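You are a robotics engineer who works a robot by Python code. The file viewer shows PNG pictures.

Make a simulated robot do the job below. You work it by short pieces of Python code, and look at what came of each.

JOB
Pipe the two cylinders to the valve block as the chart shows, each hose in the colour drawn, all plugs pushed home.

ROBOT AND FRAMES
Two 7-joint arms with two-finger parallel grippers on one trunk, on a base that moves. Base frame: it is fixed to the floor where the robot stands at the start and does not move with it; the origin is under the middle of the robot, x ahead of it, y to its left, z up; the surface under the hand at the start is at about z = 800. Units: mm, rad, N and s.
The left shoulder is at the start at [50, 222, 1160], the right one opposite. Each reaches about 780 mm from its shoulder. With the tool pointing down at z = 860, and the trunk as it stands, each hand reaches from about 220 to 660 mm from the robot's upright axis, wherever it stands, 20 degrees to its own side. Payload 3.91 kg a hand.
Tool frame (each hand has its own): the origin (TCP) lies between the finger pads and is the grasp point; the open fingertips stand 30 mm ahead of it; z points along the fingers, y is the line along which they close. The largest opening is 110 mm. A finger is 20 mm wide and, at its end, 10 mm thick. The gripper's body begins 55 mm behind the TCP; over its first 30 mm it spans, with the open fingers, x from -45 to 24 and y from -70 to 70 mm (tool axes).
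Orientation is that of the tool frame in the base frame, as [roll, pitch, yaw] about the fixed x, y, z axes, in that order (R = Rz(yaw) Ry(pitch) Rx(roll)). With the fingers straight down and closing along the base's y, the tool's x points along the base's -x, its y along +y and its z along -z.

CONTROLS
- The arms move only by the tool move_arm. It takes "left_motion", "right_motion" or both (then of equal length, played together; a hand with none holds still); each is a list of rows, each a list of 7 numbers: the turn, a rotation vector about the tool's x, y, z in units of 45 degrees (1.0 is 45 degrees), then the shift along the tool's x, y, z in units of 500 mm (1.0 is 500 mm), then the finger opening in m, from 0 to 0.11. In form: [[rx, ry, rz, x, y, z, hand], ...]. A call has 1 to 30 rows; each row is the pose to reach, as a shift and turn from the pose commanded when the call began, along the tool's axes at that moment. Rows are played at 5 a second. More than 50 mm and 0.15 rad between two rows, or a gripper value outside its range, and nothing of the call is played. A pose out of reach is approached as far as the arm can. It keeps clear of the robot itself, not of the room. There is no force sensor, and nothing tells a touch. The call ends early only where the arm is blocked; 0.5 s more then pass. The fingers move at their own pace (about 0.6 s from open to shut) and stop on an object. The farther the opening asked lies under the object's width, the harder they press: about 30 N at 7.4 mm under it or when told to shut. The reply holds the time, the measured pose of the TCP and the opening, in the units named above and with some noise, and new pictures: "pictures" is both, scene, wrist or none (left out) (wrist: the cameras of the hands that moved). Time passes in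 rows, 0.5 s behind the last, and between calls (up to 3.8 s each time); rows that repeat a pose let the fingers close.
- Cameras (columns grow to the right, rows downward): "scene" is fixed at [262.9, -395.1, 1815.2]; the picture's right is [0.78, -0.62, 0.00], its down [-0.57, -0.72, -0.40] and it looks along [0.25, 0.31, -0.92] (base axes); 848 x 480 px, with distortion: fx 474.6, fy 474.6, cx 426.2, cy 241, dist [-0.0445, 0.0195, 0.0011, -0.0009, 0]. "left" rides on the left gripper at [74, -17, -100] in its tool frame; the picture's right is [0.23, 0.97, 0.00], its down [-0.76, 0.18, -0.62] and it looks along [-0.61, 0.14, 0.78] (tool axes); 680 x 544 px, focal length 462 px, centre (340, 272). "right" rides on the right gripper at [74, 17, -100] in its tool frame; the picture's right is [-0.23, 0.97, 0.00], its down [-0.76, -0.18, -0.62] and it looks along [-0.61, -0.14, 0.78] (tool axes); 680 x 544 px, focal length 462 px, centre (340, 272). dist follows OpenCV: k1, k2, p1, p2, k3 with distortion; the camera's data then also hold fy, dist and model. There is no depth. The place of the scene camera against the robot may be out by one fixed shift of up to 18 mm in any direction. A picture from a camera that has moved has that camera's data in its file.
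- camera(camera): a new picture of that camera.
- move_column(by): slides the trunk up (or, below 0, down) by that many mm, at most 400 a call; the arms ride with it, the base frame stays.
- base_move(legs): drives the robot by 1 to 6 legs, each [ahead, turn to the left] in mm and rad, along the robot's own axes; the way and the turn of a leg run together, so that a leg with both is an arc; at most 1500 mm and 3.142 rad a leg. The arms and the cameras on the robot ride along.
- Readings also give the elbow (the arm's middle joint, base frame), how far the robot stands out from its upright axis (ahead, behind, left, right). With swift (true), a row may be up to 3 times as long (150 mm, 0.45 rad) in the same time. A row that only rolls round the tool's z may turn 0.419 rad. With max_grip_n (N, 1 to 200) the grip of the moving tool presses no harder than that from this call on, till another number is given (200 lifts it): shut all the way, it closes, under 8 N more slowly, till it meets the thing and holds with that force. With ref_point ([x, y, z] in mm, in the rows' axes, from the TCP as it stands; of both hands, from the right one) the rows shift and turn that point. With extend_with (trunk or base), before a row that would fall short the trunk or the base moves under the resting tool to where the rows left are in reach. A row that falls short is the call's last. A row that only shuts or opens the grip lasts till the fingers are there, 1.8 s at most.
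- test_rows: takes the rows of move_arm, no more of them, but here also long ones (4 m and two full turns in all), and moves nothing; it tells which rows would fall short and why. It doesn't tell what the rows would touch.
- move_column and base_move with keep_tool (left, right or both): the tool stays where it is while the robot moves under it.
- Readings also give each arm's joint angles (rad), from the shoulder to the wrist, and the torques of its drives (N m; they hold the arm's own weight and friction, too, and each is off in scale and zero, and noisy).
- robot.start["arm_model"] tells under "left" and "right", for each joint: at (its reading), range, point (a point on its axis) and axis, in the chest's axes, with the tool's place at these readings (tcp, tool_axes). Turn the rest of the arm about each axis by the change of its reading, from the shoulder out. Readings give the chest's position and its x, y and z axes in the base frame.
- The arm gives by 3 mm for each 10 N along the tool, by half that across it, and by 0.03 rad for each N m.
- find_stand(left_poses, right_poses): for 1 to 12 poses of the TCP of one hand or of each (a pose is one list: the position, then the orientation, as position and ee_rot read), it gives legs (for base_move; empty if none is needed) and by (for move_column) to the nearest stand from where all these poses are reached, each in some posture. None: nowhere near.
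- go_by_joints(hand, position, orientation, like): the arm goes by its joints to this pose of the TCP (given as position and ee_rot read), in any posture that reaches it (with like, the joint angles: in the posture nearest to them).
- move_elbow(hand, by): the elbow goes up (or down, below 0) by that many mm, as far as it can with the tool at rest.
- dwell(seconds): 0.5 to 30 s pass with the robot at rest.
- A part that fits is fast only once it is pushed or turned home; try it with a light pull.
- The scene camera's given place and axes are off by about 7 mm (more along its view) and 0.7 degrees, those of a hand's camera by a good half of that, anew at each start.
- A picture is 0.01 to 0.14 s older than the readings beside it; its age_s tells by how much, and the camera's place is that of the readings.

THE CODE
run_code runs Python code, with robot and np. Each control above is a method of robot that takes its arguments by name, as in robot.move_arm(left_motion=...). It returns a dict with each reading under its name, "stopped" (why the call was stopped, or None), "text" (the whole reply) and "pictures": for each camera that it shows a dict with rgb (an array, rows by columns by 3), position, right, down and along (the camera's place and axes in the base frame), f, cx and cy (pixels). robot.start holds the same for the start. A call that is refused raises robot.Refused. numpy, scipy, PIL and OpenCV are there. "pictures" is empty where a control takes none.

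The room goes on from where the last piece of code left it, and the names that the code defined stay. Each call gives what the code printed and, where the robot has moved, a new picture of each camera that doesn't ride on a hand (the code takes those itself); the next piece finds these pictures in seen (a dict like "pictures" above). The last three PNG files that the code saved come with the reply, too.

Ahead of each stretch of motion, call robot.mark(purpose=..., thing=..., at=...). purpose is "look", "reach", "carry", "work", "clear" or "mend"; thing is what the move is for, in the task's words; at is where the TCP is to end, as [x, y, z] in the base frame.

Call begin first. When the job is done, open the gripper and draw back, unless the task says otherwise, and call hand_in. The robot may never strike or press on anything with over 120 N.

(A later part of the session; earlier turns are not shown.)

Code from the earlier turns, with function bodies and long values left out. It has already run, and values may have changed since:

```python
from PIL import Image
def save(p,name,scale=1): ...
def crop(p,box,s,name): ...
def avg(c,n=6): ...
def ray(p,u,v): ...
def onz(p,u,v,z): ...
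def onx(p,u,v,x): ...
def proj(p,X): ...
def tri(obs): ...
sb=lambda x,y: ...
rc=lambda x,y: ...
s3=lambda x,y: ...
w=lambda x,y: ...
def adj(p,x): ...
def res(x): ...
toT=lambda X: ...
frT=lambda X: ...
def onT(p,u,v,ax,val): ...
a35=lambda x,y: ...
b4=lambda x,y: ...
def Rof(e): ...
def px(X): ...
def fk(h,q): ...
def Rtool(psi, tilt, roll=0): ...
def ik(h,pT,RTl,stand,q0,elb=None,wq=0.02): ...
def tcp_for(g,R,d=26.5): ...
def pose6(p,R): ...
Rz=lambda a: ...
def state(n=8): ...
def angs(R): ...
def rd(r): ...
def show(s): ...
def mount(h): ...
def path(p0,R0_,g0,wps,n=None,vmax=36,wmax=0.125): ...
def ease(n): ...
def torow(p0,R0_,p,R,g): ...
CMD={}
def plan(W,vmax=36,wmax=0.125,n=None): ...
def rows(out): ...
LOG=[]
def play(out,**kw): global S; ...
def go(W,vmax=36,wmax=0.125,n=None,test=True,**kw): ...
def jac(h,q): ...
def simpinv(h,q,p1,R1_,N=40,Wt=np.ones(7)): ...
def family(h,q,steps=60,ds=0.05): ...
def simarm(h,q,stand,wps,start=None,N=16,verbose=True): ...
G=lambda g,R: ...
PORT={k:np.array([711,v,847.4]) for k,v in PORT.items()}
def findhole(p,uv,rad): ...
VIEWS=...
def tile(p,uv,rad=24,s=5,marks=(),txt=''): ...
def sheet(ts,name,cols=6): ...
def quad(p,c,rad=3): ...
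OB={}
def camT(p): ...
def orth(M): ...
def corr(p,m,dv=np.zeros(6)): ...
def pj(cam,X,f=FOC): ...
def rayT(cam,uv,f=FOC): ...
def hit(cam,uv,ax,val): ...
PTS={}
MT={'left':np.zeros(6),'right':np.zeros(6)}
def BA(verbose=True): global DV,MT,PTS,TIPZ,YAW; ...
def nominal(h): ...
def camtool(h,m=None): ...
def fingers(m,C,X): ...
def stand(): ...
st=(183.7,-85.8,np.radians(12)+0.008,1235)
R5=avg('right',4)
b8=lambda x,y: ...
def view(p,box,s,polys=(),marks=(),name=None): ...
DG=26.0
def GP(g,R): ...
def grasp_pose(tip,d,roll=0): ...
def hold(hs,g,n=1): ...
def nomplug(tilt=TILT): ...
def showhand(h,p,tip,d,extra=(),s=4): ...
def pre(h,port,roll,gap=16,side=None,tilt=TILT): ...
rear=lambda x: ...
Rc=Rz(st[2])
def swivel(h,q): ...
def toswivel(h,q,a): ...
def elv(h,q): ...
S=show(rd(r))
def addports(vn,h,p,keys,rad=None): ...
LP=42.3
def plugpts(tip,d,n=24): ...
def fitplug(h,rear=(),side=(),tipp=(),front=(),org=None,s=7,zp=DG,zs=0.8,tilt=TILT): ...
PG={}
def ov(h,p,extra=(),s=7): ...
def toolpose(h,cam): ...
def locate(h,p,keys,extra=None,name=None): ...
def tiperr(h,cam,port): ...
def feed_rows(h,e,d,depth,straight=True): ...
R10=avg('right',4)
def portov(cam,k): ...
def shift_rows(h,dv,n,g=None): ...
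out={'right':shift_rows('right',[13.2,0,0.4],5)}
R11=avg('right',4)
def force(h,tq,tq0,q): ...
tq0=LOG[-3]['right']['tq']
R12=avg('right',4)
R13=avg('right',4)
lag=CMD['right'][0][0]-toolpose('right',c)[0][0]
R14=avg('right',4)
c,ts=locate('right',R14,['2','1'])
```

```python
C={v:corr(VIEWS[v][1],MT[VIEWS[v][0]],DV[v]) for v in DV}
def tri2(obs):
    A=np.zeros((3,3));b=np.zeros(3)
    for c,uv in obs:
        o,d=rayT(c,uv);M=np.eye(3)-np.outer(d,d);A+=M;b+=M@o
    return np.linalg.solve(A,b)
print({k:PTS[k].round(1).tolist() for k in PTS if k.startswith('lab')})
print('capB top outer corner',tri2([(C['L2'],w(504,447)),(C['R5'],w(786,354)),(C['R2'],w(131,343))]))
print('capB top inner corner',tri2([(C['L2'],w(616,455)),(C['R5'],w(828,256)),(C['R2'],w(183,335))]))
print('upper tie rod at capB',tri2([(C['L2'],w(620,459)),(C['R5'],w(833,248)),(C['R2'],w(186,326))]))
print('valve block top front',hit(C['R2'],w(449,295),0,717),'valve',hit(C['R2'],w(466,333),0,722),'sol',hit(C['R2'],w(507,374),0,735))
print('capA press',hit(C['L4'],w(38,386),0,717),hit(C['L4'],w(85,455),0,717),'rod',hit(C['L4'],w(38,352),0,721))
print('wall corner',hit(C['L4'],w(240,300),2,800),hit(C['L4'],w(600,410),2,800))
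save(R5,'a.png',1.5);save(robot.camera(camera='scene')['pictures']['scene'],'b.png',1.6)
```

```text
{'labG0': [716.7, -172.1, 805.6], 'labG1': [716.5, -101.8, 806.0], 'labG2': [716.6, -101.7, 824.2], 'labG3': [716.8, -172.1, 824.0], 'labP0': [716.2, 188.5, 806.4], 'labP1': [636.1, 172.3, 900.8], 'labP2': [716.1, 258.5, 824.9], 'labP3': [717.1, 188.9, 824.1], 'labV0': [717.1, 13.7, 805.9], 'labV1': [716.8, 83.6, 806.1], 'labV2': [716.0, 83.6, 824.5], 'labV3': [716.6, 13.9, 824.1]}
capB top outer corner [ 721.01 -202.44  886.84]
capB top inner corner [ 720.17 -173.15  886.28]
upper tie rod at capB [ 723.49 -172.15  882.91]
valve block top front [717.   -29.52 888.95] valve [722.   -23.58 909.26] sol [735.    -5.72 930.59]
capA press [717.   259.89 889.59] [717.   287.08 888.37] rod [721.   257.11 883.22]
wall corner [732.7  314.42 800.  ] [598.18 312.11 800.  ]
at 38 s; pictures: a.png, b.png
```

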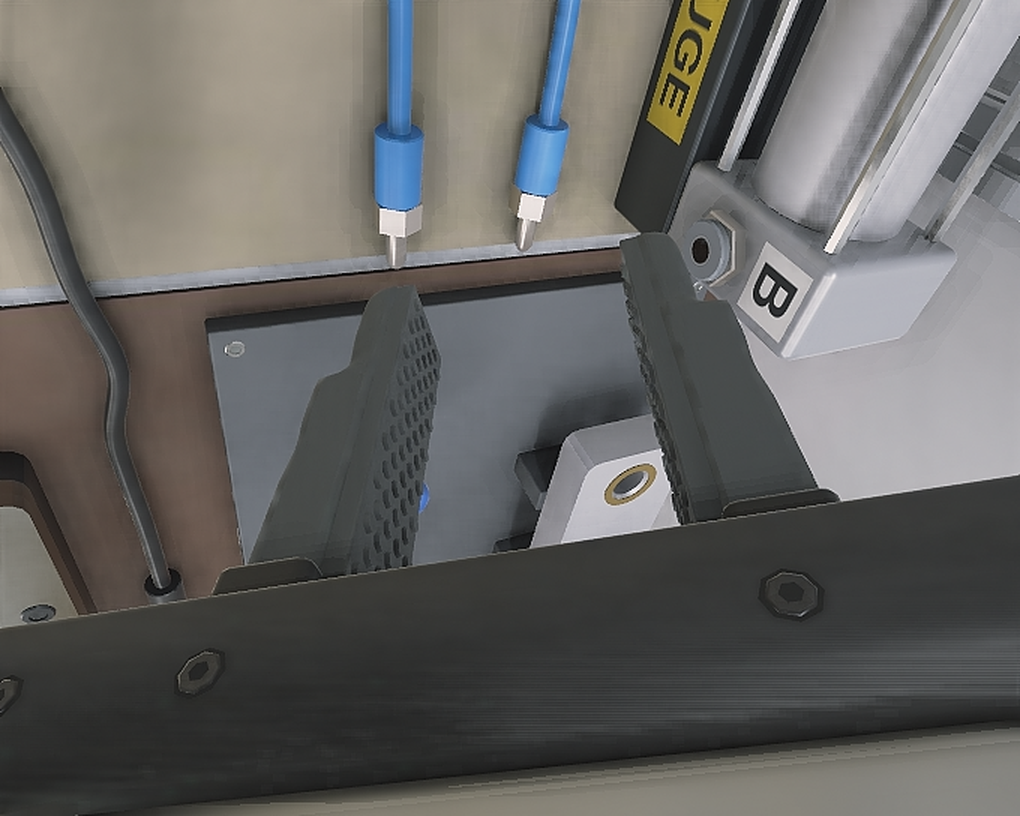

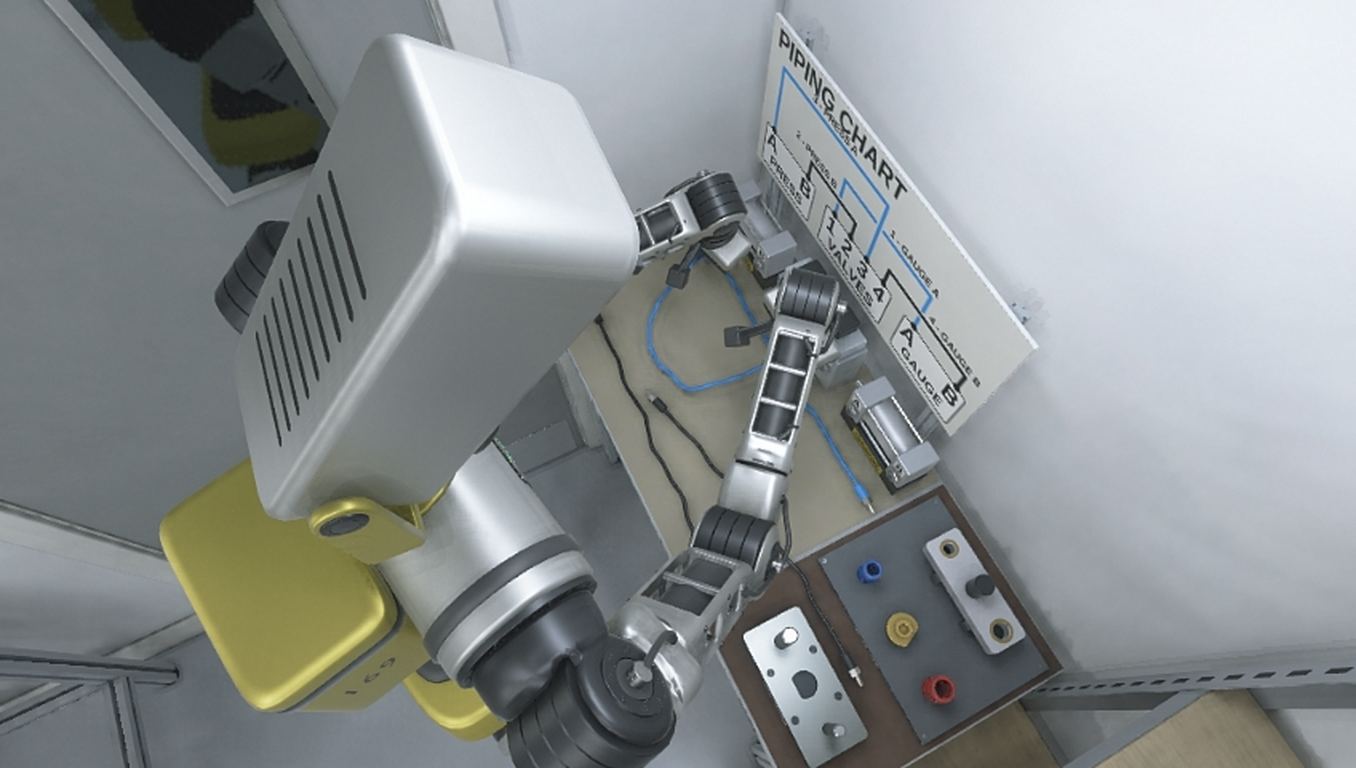

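```python
c=camtool('left')
for q in [(331,166),(296,165),(288,200),(274,202),(251,320),(238,335)]: print(hit(c,q,0,10))
def release_rows(h,g=30,relax=0):
    p0,R0_,_=CMD[h];p=p0+[relax,0,0];return [(p,R0_,g)]*2
def chain(h,first,W,**kw):
    sv=CMD[h];CMD[h]=first[-1];o=plan({h:W},**kw)[h];CMD[h]=sv;return first+o
p0,R0_,_=CMD['right'];g0_=p0+R0_[:,2]*DG
W=[(*GP(g0_+[-6,-3,26],Rtool(-2,13,8)),30),(*GP((655,-70,885),Rtool(-42,15,16)),28),(*GP((668,-178,848),Rtool(-86,8,15)),26)]
simarm('right',S['right']['q'],st,[x[:2] for x in W],N=8)
out={'right':chain('right',release_rows('right',30,1.5),W,vmax=34,wmax=0.125)};print(len(out['right']),robot.test_rows(**rows(out))['text'])
robot.mark(purpose='reach',thing='second blue hose, right plug',at=list(map(float,frT(W[-1][0]))))
r=play(out);show(S)
R15=avg('right',4);save(R15,'a.png',1.5)
robot.mark(purpose='carry',thing='blue hose to PRESS A',at=list(map(float,frT(pre('left','PA',22)[0]))))
r=robot.move_elbow(hand='left',by=-10);S=show(rd(r));print(swivel('left',S['left']['q']),r['text'].splitlines()[-1])
```

```text
[10.   -7.44 26.05]
[ 10.   -17.47  21.95]
[ 10.   -17.97   2.36]
[ 10.   -21.22   0.11]
[ 10.   -20.69 -40.25]
[ 10.   -22.29 -44.19]
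  right q [ 0.23 -0.07 -0.16  1.77 -0.25 -1.8   1.82] el [ 360. -251.  951.] margin 0.18 j6 rmin 241 elbow v -251..-206
17 every row is in reach
left p [647.71 221.   877.1 ] psi,tilt,roll [20.35 11.81 13.9 ] g 12.9 el [349. 198. 992.] q [ 0.55  0.1  -0.37  1.38 -0.03 -1.78  0.39]
right p [ 659.07 -173.97  875.3 ] psi,tilt,roll [-86.19   7.89  14.97] g 26.4 el [ 359. -254.  952.] q [ 0.23 -0.06 -0.16  1.78 -0.24 -1.81  1.83]
chest [ 185.05  -86.62 1233.6 ] base [162.1, -125.5, 0.012] t 42.2 stopped None
left p [647.65 220.78 877.  ] psi,tilt,roll [20.31 11.74 13.79] g 12.9 el [346. 170. 985.] q [ 0.52 -0.01 -0.23  1.38 -0.19 -1.77  0.27]
right p [ 659.35 -173.81  874.8 ] psi,tilt,roll [-86.06   7.95  14.96] g 26.4 el [ 364. -251.  948.] q [ 0.23 -0.06 -0.16  1.78 -0.24 -1.8   1.83]
chest [ 185.03  -86.52 1233.7 ] base [162.1, -125.4, 0.012] t 43.0 stopped None
(np.float64(6.5037150638384205), np.float64(170.50397648634743)) chest axes: [[1.0, 0.0084, 0.0], [-0.0084, 1.0, 0.0], [0.0, 0.0, 1.0]]
at 43 s; pictures: scene, a.png
```

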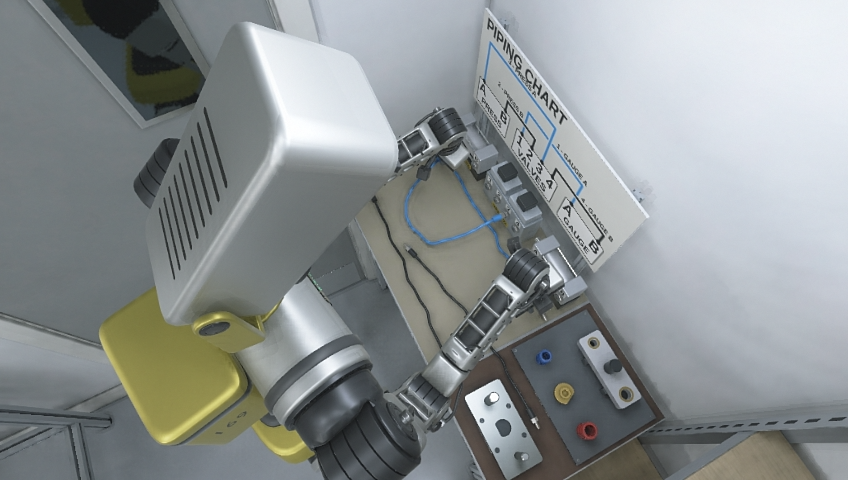

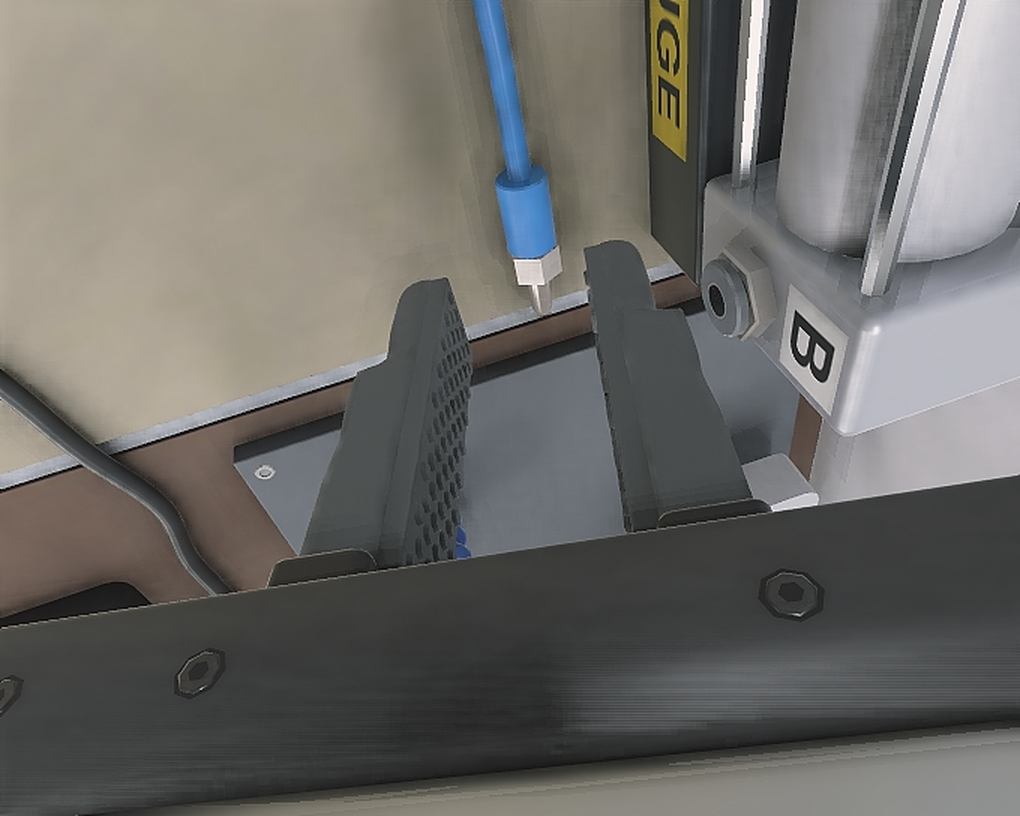

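```python
wp=pre('left','PA',23,gap=15,side=6)
q=simarm('left',S['left']['q'],st,[wp],N=6)
r=go({'left':[(*wp,0)]},vmax=20,wmax=0.1);show(S)
L10=avg('left',5);c=corr(L10,MT['left']);tiperr('left',c,'PA')
Image.fromarray(ov('left',L10,portov(c,'PA'))).save('a.png');save(L10,'b.png',1.5)
```

```text
left q [ 0.53  0.12 -0.33  1.38 -0.14 -1.68 -0.03] el [341. 206. 989.] margin 0.25 j6 rmin 310 elbow v 177..206
left p [655.14 260.09 874.6 ] psi,tilt,roll [ 0.17 10.06 22.63] g 12.9 el [337. 204. 990.] q [ 0.53  0.12 -0.32  1.37 -0.14 -1.68 -0.03]
right p [ 659.37 -173.91  874.9 ] psi,tilt,roll [-86.06   7.95  14.96] g 26.4 el [ 359. -253.  952.] q [ 0.23 -0.06 -0.16  1.78 -0.24 -1.8   1.83]
chest [ 184.93  -86.54 1233.7 ] base [162.1, -125.5, 0.012] t 44.5 stopped None
left port-tip [12.97  6.09  4.23] yaw 0.6 pitch -0.0 tcp-cmd [ 1.97 -0.47 -2.45]
at 45 s; pictures: scene, a.png, b.png
```

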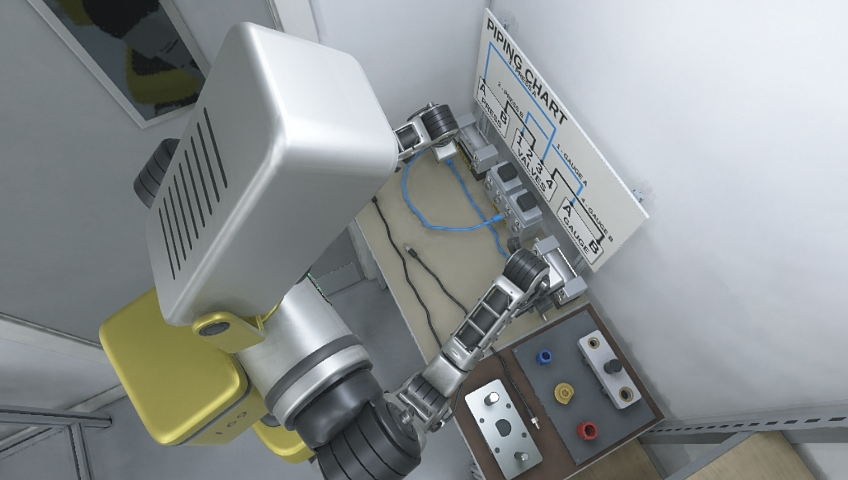

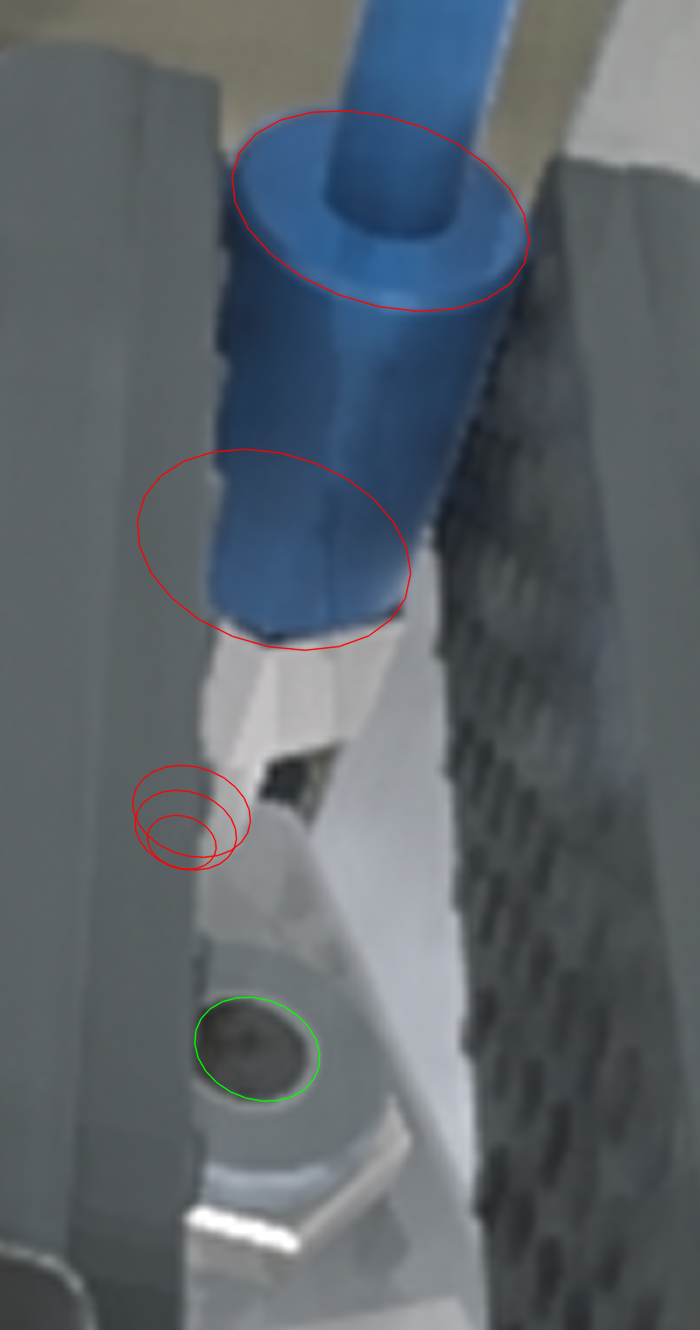

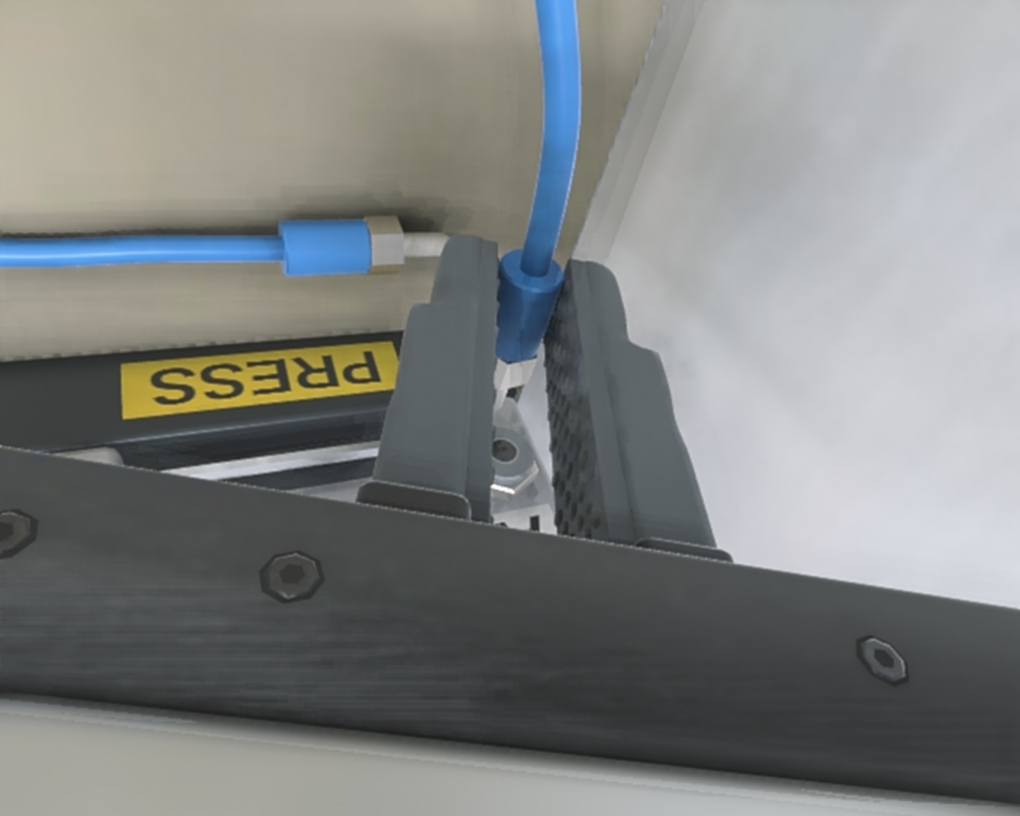

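```python
VIEWS['L10']=('left',L10)
OB['L10','PA']=(np.array([300+246/7,150+1048/7]),.5)
q=quad(L10,[w(121,364),w(393,341),w(400,388),w(123,419)])
for i in (0,1,3): OB['L10','labP%d'%i]=(q[i],.7)
PTS['labP1']=np.array([716.5,258.5,806.])
VIEWS['R15']=('right',R15);OB['R15','GB']=(findhole(R15,w(717,300),13)[0],.4);OB['R15','tipbfR']=(np.array(w(542,305)),.9)
q=quad(R15,[w(653,133),w(651,0),w(681,0),w(686,162)]);OB['R15','labG0']=(q[0],.9);OB['R15','labG3']=(q[3],.9)
for vn,p in (('R10',R10),): addports(vn,'right',p,['2','1','GA'])
BA()
c=corr(L10,MT['left'],DV['L10']);PG['left']=fitplug('left',rear=[(229,175),(262,243),(330,290),(420,313),(495,298),(530,245),(505,185),(300,112),(250,135)],side=[(490,360),(455,460),(415,570)],tipp=[(268,770),(252,820),(235,853),(208,868)],zp=25.8)
e,d=tiperr('left',c,'PA')
Image.fromarray(ov('left',L10,portov(c,'PA'))).save('a.png')
```

```text
cost 36.66889230996267 n 174
left [-2.52  1.68  3.96] [-0.35 -0.03 -0.24] sd [0.42 0.53 0.6 ] [0.15 0.15 0.08]
right [-1.74  0.26  3.42] [ 0.07 -0.48 -0.09] sd [0.27 0.44 0.58] [0.11 0.09 0.06]
port u 708.13 slope -0.0008 z 855.49 tipz 806.95 sd [0.53 0.   0.77 0.95]
{'1': [708.1, 108.8, 855.5], '2': [708.1, 68.8, 855.5], '3': [708.1, 28.7, 855.5], '4': [708.1, -11.3, 855.5], 'GA': [708.2, -85.8, 855.5], 'GB': [708.3, -187.8, 855.5], 'PA': [707.9, 274.3, 855.5], 'PB': [708.0, 172.5, 855.5], 'fin': [9.8, 0.9, 29.6], 'tipbfL': [681.1, 267.7, 806.9], 'tipbfR': [680.7, -211.7, 807.2], 'tipbnL': [621.1, 265.3, 806.8], 'tipbnR': [636.9, -213.6, 807.0], 'tipkmL': [552.0, 90.4, 806.9], 'tipkmR': [550.9, -389.7, 807.0], 'tipknL': [474.2, 254.8, 806.9], 'tipknR': [449.4, -224.0, 807.0]}
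{'L0': [0.4, -0.4, 0.4], 'L1': [0.6, -0.1, 0.4], 'L10': [-0.1, 0.3, 0.1], 'L2': [-0.6, -0.2, 1.1], 'L3': [-1.0, 0.6, 1.2], 'L4': [-0.6, -0.6, -0.2], 'L7': [0.0, 0.4, 0.6], 'L8': [-0.2, 0.3, 0.2], 'R0': [0.7, -0.4, 0.5], 'R1': [-0.1, -0.0, -0.0], 'R10': [0.6, 0.2, -0.3], 'R15': [-0.0, -0.4, -0.1], 'R2': [-0.0, -0.1, -1.2], 'R5': [-0.5, -0.1, -0.6], 'R8': [0.3, 0.7, -0.8], 'R9': [0.5, -0.2, -1.7]}
big [(('L8', 'labP3'), [-0.0, -2.8])]
left tip ahead 33.74 y 0.01 z 25.32 pitch 10.16 yaw 0.17 cost 1.5
left port-tip [12.7   5.33  4.34] yaw 0.6 pitch -0.0 tcp-cmd [ 1.87 -0.12 -2.35]
at 45 s; pictures: a.png
```

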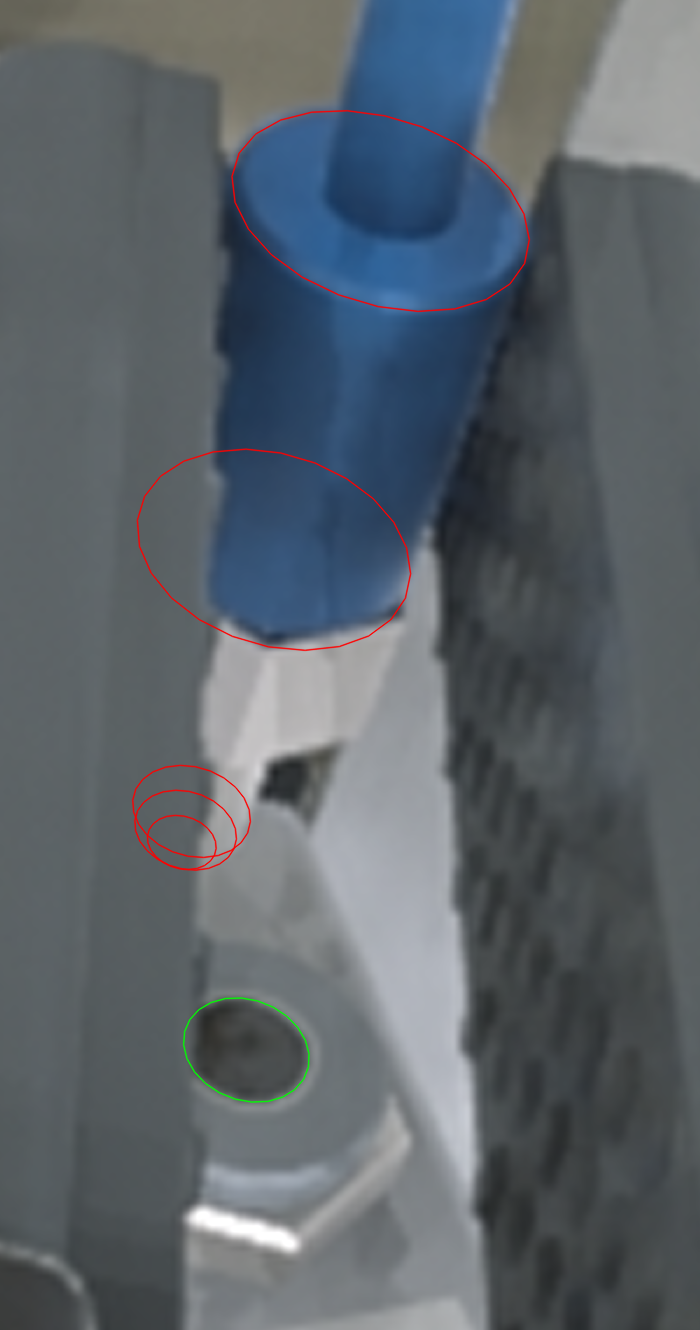

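```python
tqL0=S['left']['tq'].copy();off0=toolpose('left',c)[0]-CMD['left'][0]
out={'left':feed_rows('left',e,d,6)}
robot.mark(purpose='carry',thing='blue hose plug into PRESS A',at=list(map(float,frT(out['left'][-1][0]))))
r=play(out);show(S);print(force('left',S['left']['tq'],tqL0,S['left']['q']))
def labq(h,p,k,idx):
    c0_=corr(p,MT[h]);q=quad(p,pj(c0_,[PTS['lab%s%d'%(k,i)] for i in range(4)]),rad=6);q=quad(p,q,rad=3)
    return [(PTS['lab%s%d'%(k,i)],q[i],.6) for i in idx]
L11=avg('left',4);c,ts=locate('left',L11,[],labq('left',L11,'P',[0,3]),name='b.png');e,d=tiperr('left',c,'PA')
Image.fromarray(ov('left',L11,portov(c,'PA'))).save('a.png')
```

```text
left p [672.37 265.6  878.2 ] psi,tilt,roll [ 0.02 10.09 23.03] g 12.9 el [ 355.  207. 1000.] q [ 0.59  0.11 -0.33  1.28 -0.14 -1.65 -0.04]
right p [ 659.23 -173.74  875.  ] psi,tilt,roll [-86.06   7.95  14.96] g 26.4 el [ 359. -253.  952.] q [ 0.23 -0.06 -0.16  1.78 -0.24 -1.8   1.83]
chest [ 184.79  -86.37 1233.7 ] base [162.1, -125.4, 0.012] t 46.1 stopped None
[ 1.67 -1.51  2.22]
left locate shift [0.55 0.84 0.74] cost 0.9
left port-tip [-5.26 -0.53  0.63] yaw 0.3 pitch -0.1 tcp-cmd [ 1.23  0.02 -2.96]
at 46 s; pictures: scene, b.png, a.png
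```

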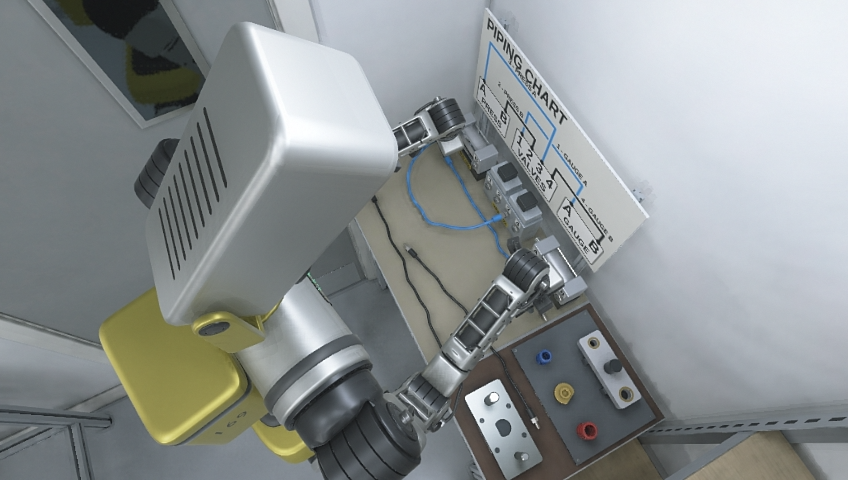

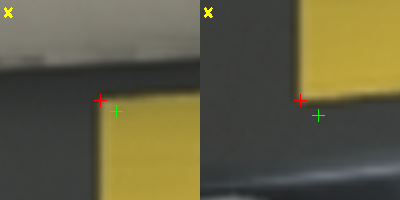

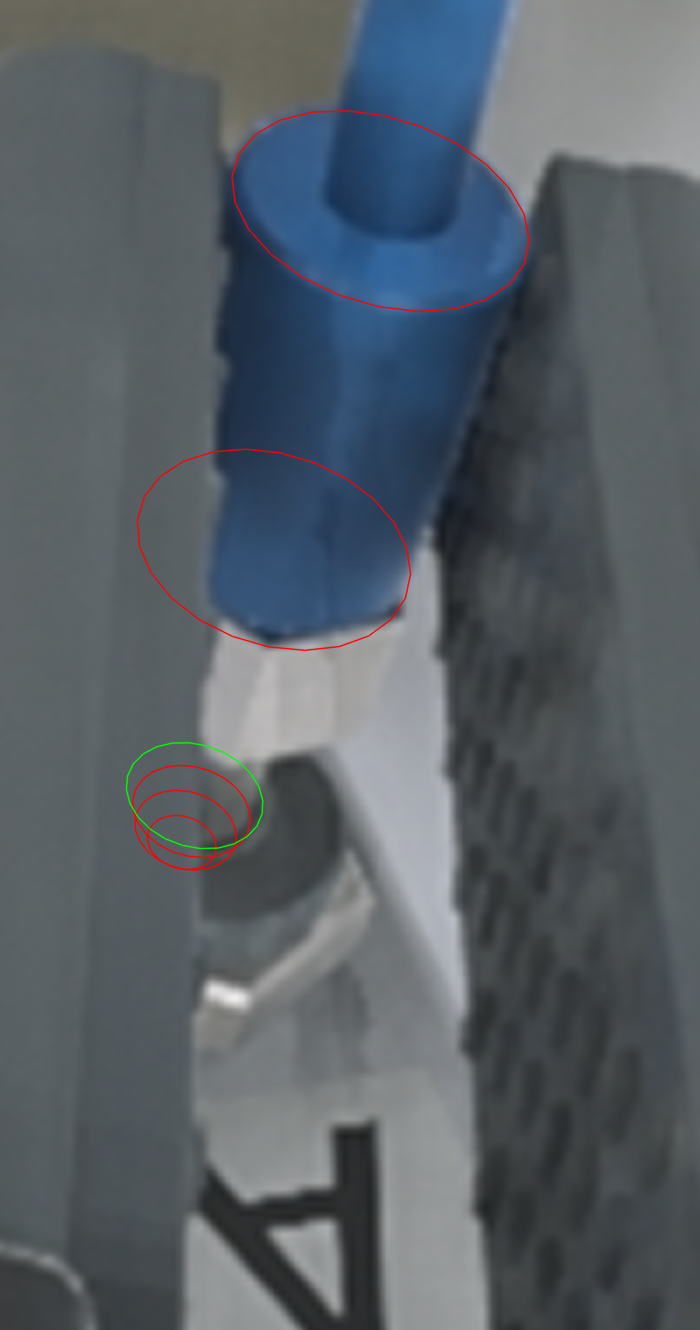

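```python
def push_check(h,port,dv,loc,tq0,off0,name):
    out={h:shift_rows(h,dv,6)}
    robot.mark(purpose='work',thing='push %s home'%name,at=list(map(float,frT(out[h][-1][0]))))
    play(out);F=force(h,S[h]['tq'],tq0,S[h]['q']);print('push force',F,'grip',S[h]['g'])
    p=avg(h,4);c=loc(p);e,d=tiperr(h,c,port);lag=-(toolpose(h,c)[0]-CMD[h][0]-off0)[0];print('lag',lag)
    return p,c,e,lag
def pull_check(h,port,lag,loc,tq0,name,pull=4.0):
    out={h:shift_rows(h,[-(lag+pull),0,0],4)}
    robot.mark(purpose='work',thing='light pull on '+name,at=list(map(float,frT(out[h][-1][0]))))
    play(out);print('pull force',force(h,S[h]['tq'],tq0,S[h]['q']))
    p=avg(h,4);c=loc(p);e,d=tiperr(h,c,port);return p,c,e
loc=lambda p:locate('left',p,[],labq('left',p,'P',[0,3]))[0]
L12,c1,e,lag=push_check('left','PA',[17,-0.2,0.2],loc,tqL0,off0,'blue plug in PRESS A')
ims=[ov('left',L12,portov(c1,'PA'))]
if e[0]<-13.3:
    L13,c2,e=pull_check('left','PA',lag,loc,tqL0,'blue plug in PRESS A');ims.append(ov('left',L13,portov(c2,'PA')))
Image.fromarray(np.hstack(ims)).save('a.png');show(S)
```

```text
push force [22.43  3.61 -6.32] grip 12.9
left locate shift [0.5  0.07 0.82] cost 1.1
left port-tip [-16.18  -0.49   0.83] yaw 0.2 pitch -1.0 tcp-cmd [-4.5   0.36 -2.72]
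lag 6.36315547677475
pull force [-9.68 -2.61  8.29]
left locate shift [-0.15 -0.21  0.29] cost 0.4
left port-tip [-15.6   -0.57   0.06] yaw -0.4 pitch 0.1 tcp-cmd [ 4.75  0.87 -2.65]
left p [684.02 265.62 878.2 ] psi,tilt,roll [-0.56 10.07 22.69] g 12.9 el [ 364.  206. 1005.] q [ 0.62  0.1  -0.32  1.23 -0.13 -1.62 -0.04]
right p [ 660.91 -173.48  874.2 ] psi,tilt,roll [-86.08   7.94  14.85] g 26.4 el [ 362. -253.  949.] q [ 0.23 -0.06 -0.16  1.78 -0.24 -1.8   1.83]
chest [ 184.45  -87.15 1235.6 ] base [162.3, -125.5, 0.012] t 48.6 stopped None
at 49 s; pictures: scene, a.png
```

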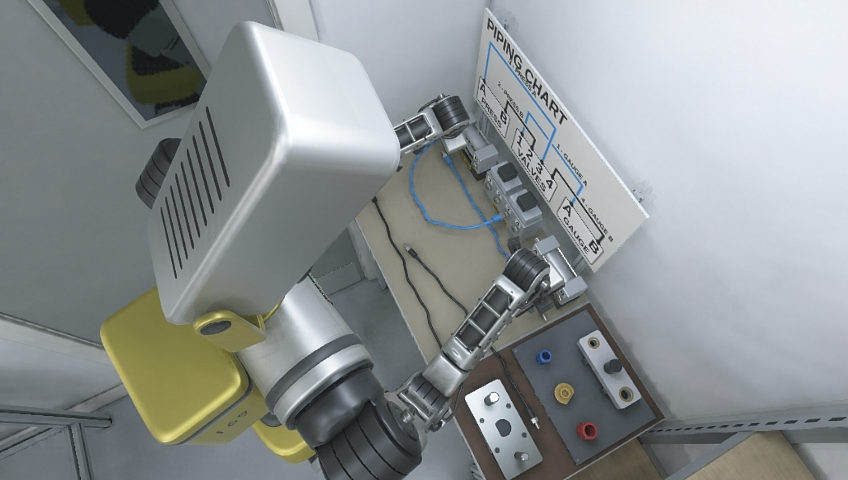

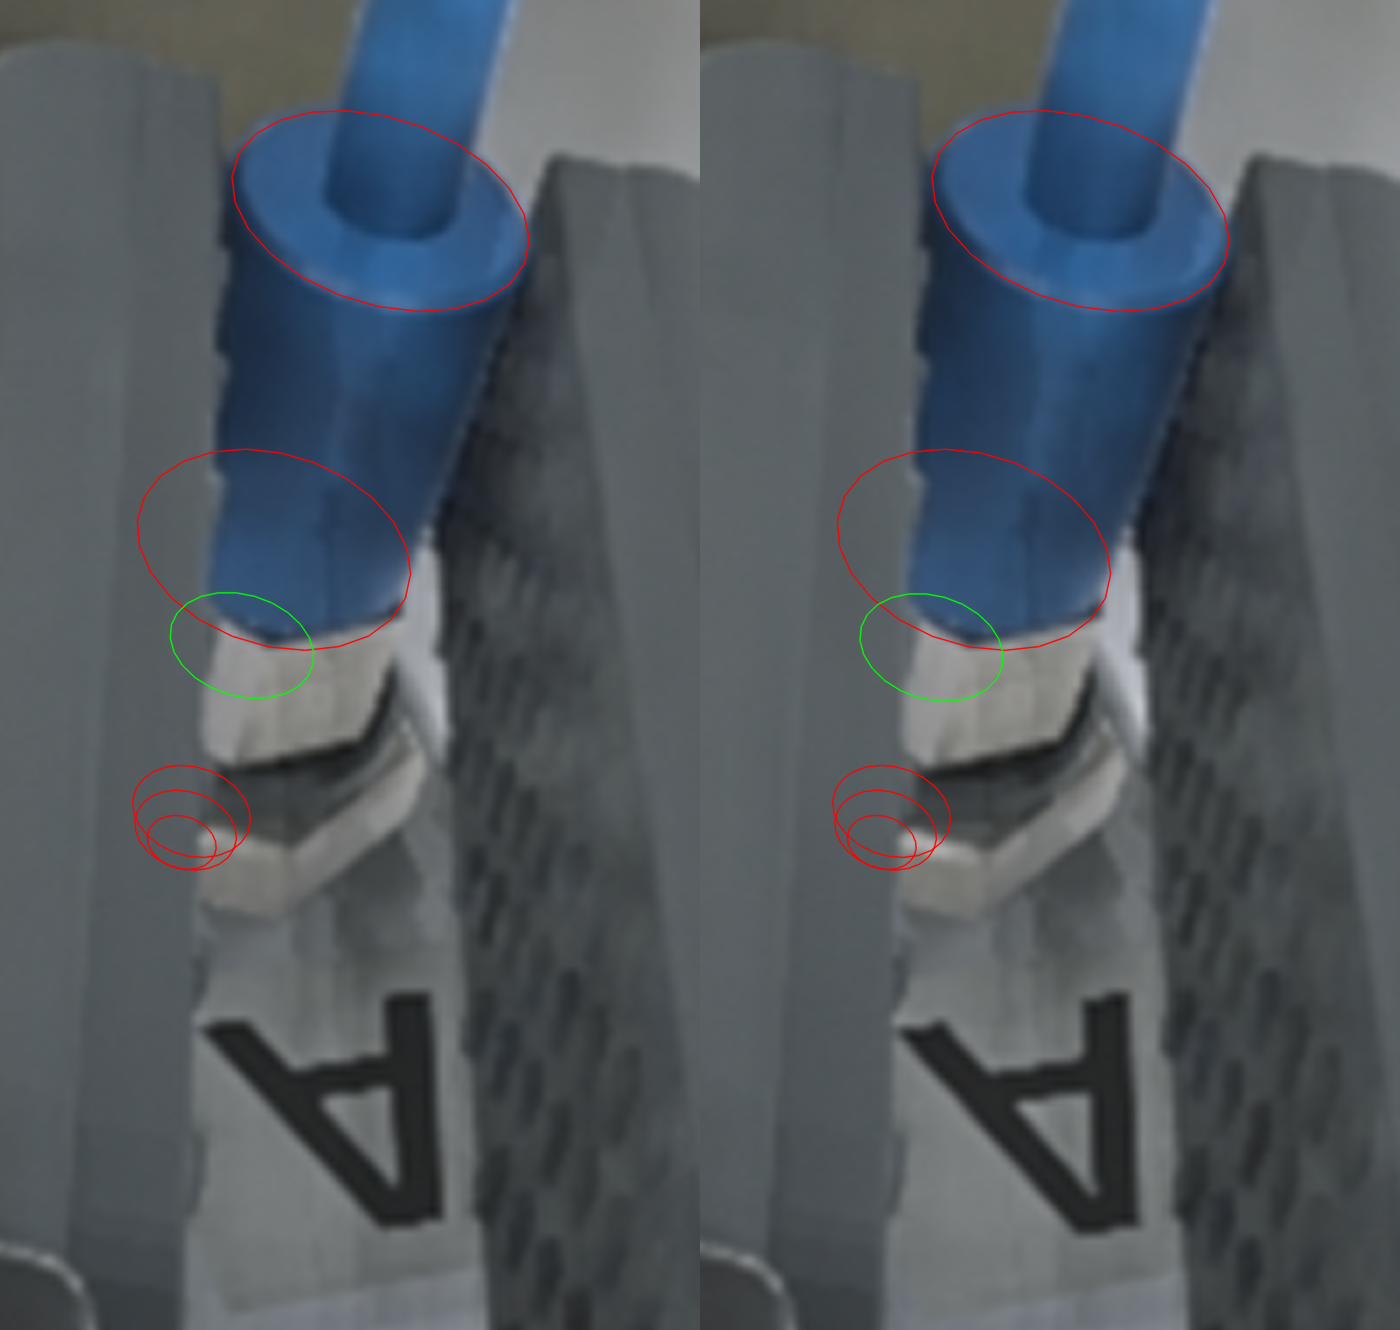

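```python
p0,R0_,_=CMD['left'];g0_=p0+R0_[:,2]*DG;print(g0_)
W=[(*GP(g0_+[-4,-10,24],Rtool(1,13,21)),30),(*GP((658,228,872),Rtool(42,15,2)),28),(*GP((668,231,846),Rtool(87,7,-12)),26)]
for k in (1,2,3): simarm('left',S['left']['q'],st,[x[:2] for x in W[:k]],N=8)
out={'left':chain('left',release_rows('left',30,3),W,vmax=30,wmax=0.125)};print(len(out['left']),robot.test_rows(**rows(out))['text'])
robot.mark(purpose='reach',thing='second blue hose, left plug',at=list(map(float,frT(W[-1][0]))))
r=play(out);show(S)
L14=avg('left',4);save(L14,'a.png',1.5)
R16=avg('right',4);save(R16,'b.png',1.5)
```

```text
[685.1  274.63 857.49]
  left q [ 0.59  0.1  -0.3   1.37 -0.12 -1.7  -0.04] el [357. 204. 999.] margin 0.31 j6 rmin 338 elbow v 204..205
  left q [ 0.52 -0.09 -0.07  1.45 -0.22 -1.77  0.55] el [350. 151. 987.] margin 0.22 j6 rmin 290 elbow v 151..205
  left q [ 0.52 -0.22  0.18  1.38 -0.33 -1.62  1.17] el [356. 115. 992.] margin 0.18 j2 rmin 265 elbow v 115..205
18 every row is in reach
left p [662.51 229.76 869.9 ] psi,tilt,roll [ 86.94   6.79 -11.93] g 26.3 el [354. 120. 993.] q [ 0.52 -0.21  0.17  1.37 -0.31 -1.62  1.19]
right p [ 660.51 -173.98  875.1 ] psi,tilt,roll [-86.06   7.95  14.96] g 26.4 el [ 360. -253.  948.] q [ 0.23 -0.06 -0.16  1.78 -0.24 -1.8   1.83]
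chest [ 183.53  -85.71 1234.9 ] base [162.1, -125.5, 0.012] t 52.9 stopped None
at 53 s; pictures: scene, a.png, b.png
```

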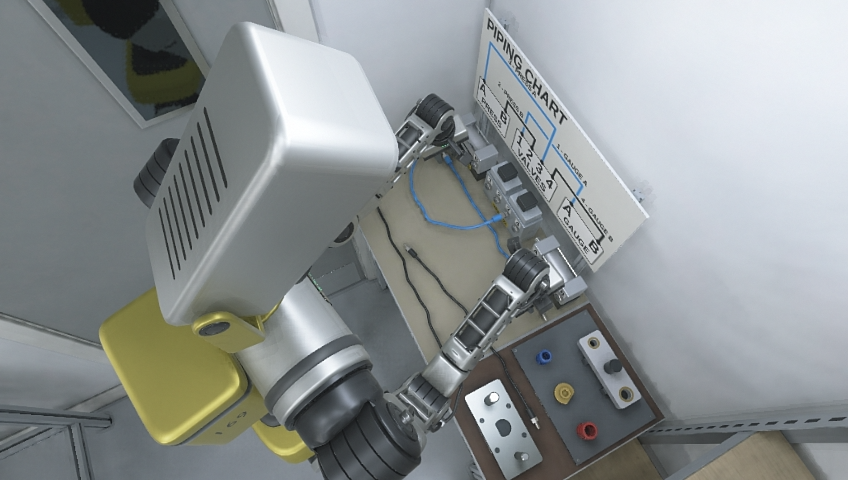

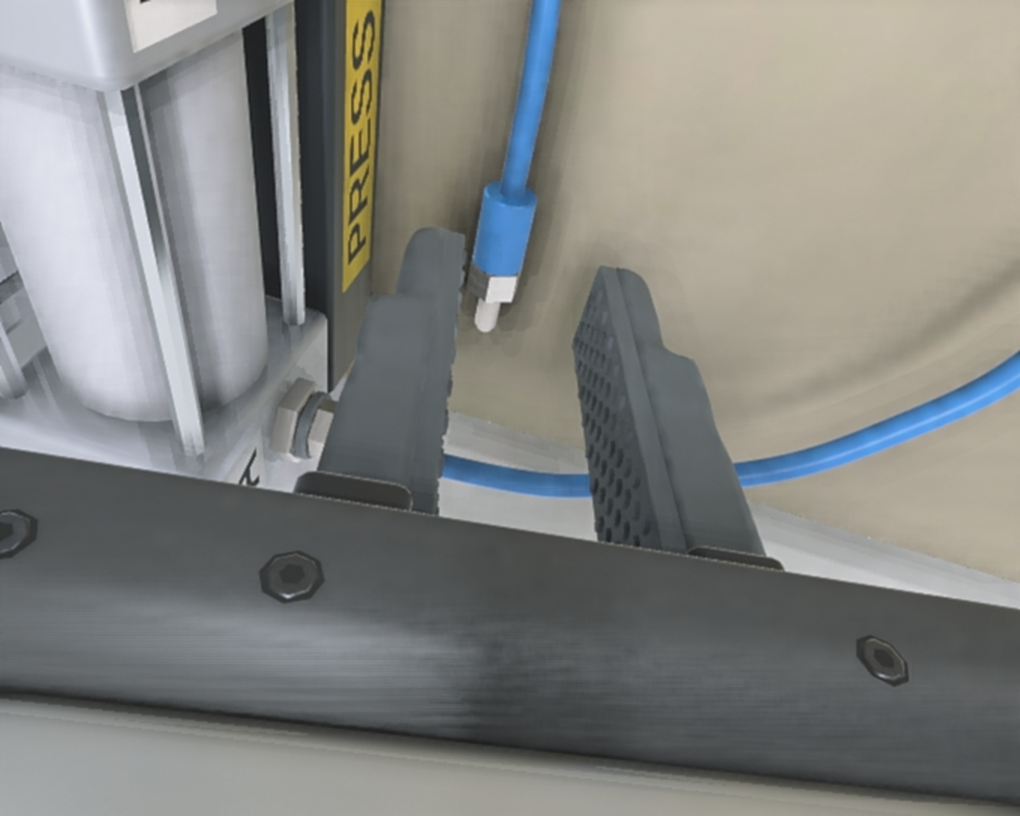

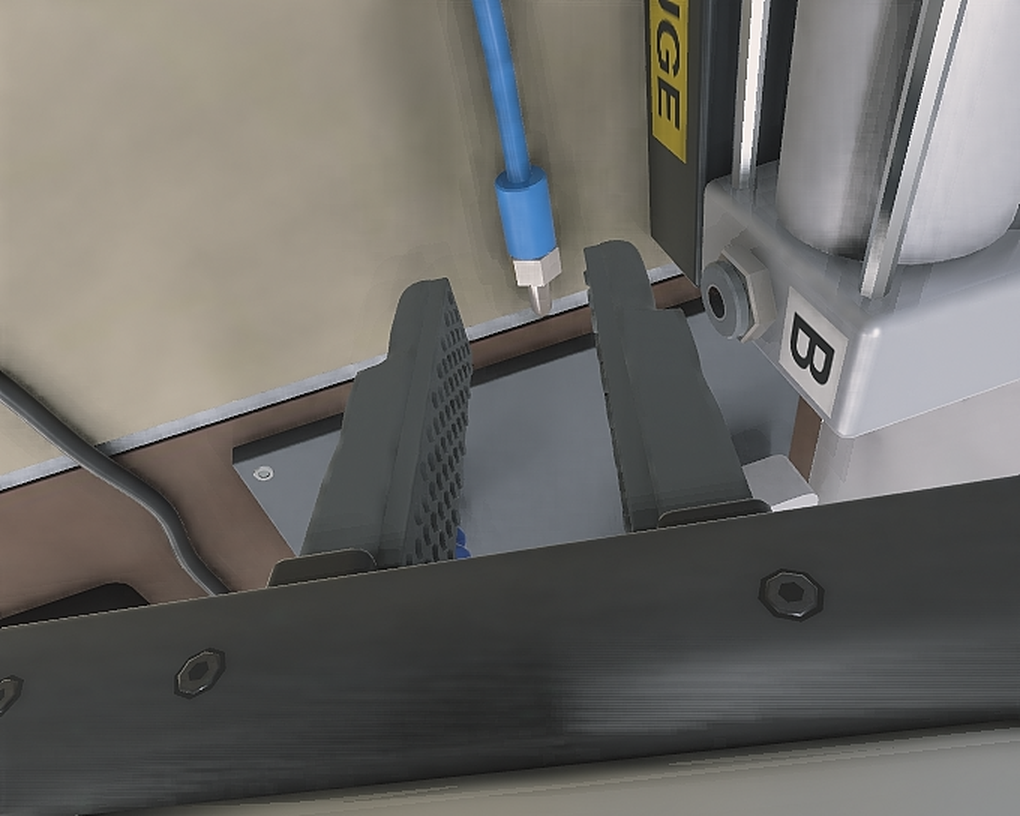

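```python
cl,_=locate('left',L14,[],[(PTS['tipbfL'],w(486,322),.9),(PTS['labP2'],w(343,292),1.0)])
cr,_=locate('right',R16,['GB'],[(PTS['tipbfR'],w(541,305),.9),(PTS['labG3'],w(685,163),.9)])
def lying(c,tipuv,rearuv,z=806.8):
    a=hit(c,tipuv,2,z);b=hit(c,rearuv,2,z);d=(a-b)/np.linalg.norm(a-b);print('len',np.linalg.norm(a-b)+3.2)
    return (a+b)/2+d*(LP+3.2)/2,d
tL,dL=lying(cl,w(486,321),w(510,195));tR,dR=lying(cr,w(541,305),w(522,179));print(tL,dL,tR,dR)
a=view(L14,(290,100,380,240),7,[(pj(cl,x),(255,0,0)) for x in plugpts(tL,dL)]);b=view(R16,(305,90,395,230),7,[(pj(cr,x),(255,0,0)) for x in plugpts(tR,dR)])
Image.fromarray(np.hstack([a,b])).save('a.png')
for h,c in (('left',cl),('right',cr)):
    p_,R_=toolpose(h,c);print(h,p_-CMD[h][0],S[h]['p']-CMD[h][0],angs(R_)-angs(CMD[h][1]))
def lowest(R,g):
    return min((R@np.array([x,y,z]))[2] for x in (-10,10) for y,z in ((g/2,30),(-g/2,30),(g/2+6,30),(-g/2-6,30),(g/2+10,26),(-g/2-10,26)))
def grasp_tcp(tip,d,tilt,roll,g,back=33.0,gap=0.7,dpsi=0):
    psi=np.degrees(np.arctan2(d[1],d[0]))+dpsi;R=Rtool(psi,tilt,roll);z=800.2+gap-lowest(R,g)
    gp=np.array(tip)-back*np.array(d);gp[2]=806.7;dg=(z-gp[2])/-R[2,2];return gp-R[:,2]*dg,R,dg
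for h,t,d,roll in (('left',tL,dL,-7),('right',tR,dR,8)):
    p,R,dg=grasp_tcp(t,d,5,roll,22);print(h,p,dg)
    s_=-1 if h=='left' else 1
    print(' body',[(p+R@np.array([x,s_*y,-55])).round(1).tolist() for x in (-24,24) for y in (45,62)])
    print(' finger outer',[(p+R@np.array([0,s_*(11+y),z])).round(1).tolist() for y,z in ((15,0),(15,-15),(16,-45))])
```

```text
left locate shift [-1.15 -0.41 -0.65] cost 1.7
right locate shift [3.17 2.6  4.65] cost 187.5
len 42.03310453425931
len 43.22742705143076
[681.18 271.25 806.8 ] [-0.01  1.    0.  ] [ 684.17 -214.97  806.8 ] [-0.01 -1.    0.  ]
left [ 1.49  0.59 -2.54] [ 0.03  1.65 -1.34] [ 0.11 -0.11 -0.04]
right [2.35 2.49 8.19] [-0.59  0.88  2.23] [-0.11 -0.17 -0.26]
left [678.12 235.86 833.5 ] 27.10431903486232
 body [[715.7, 255.2, 895.4], [732.6, 255.3, 897.5], [716.5, 207.4, 891.3], [733.4, 207.5, 893.4]]
 finger outer [[703.9, 236.0, 836.7], [702.1, 234.7, 851.5], [699.5, 232.1, 881.3]]
right [ 680.85 -179.53  833.72] 27.39383445006895
 body [[717.2, -199.1, 896.3], [734.1, -199.4, 898.7], [718.5, -151.3, 892.2], [735.3, -151.6, 894.5]]
 finger outer [[706.6, -179.9, 837.3], [704.5, -178.5, 852.1], [701.4, -175.9, 881.9]]
at 53 s; pictures: a.png
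```

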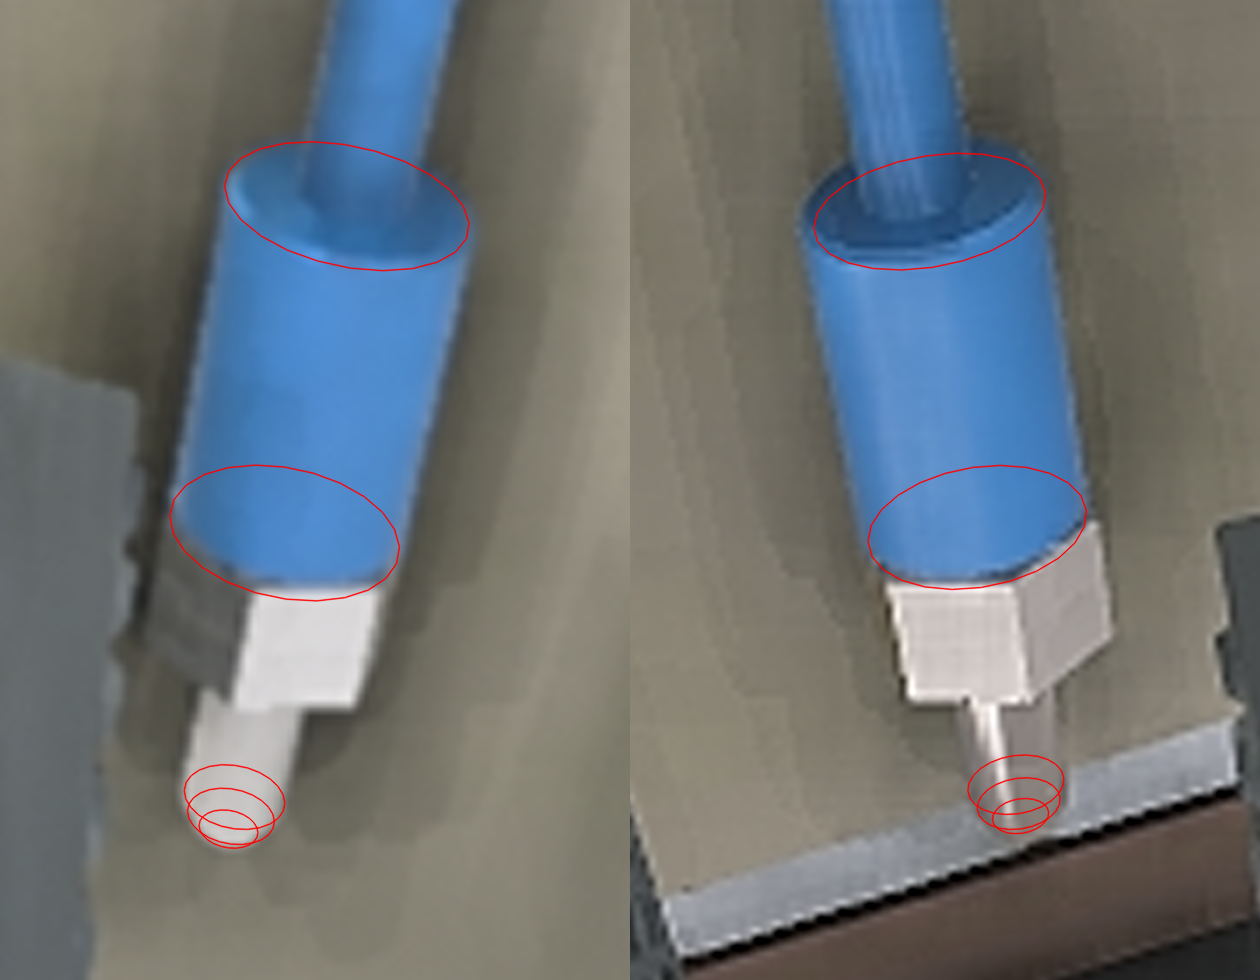

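```python
hb=findhole(R16,w(716,301),13)[0];print(hb,w(716,301),OB['R15','GB'])
cr,_=locate('right',R16,[],[(PORT['GB'],np.array(w(716.5,301.5)),.6),(PTS['tipbfR'],w(541,306),.9),(PTS['labG3'],w(685,163),.9)])
tR,dR=lying(cr,w(541,305),w(521,178));print(tR,dR)
p_,R_=toolpose('right',cr);print(p_-CMD['right'][0],toolpose('right',corr(R15,MT['right'],DV['R15']))[0]-CMD['right'][0])
view(R16,(305,90,520,240),5,[(pj(cr,x),(255,0,0)) for x in plugpts(tR,dR)]+portov(cr,'GB'),name='a.png')
```

```text
[477.17 201.13] (476.8333333333333, 200.16666666666666) (array([477.36, 200.09]), 0.4)
right locate shift [ 0.13 -0.87 -0.19] cost 1.0
len 42.30840698220607
[ 680.7  -214.91  806.8 ] [-0.01 -1.    0.  ]
[-0.37 -0.85  3.26] [-0.79 -0.47  3.78]
at 53 s; pictures: a.png
```

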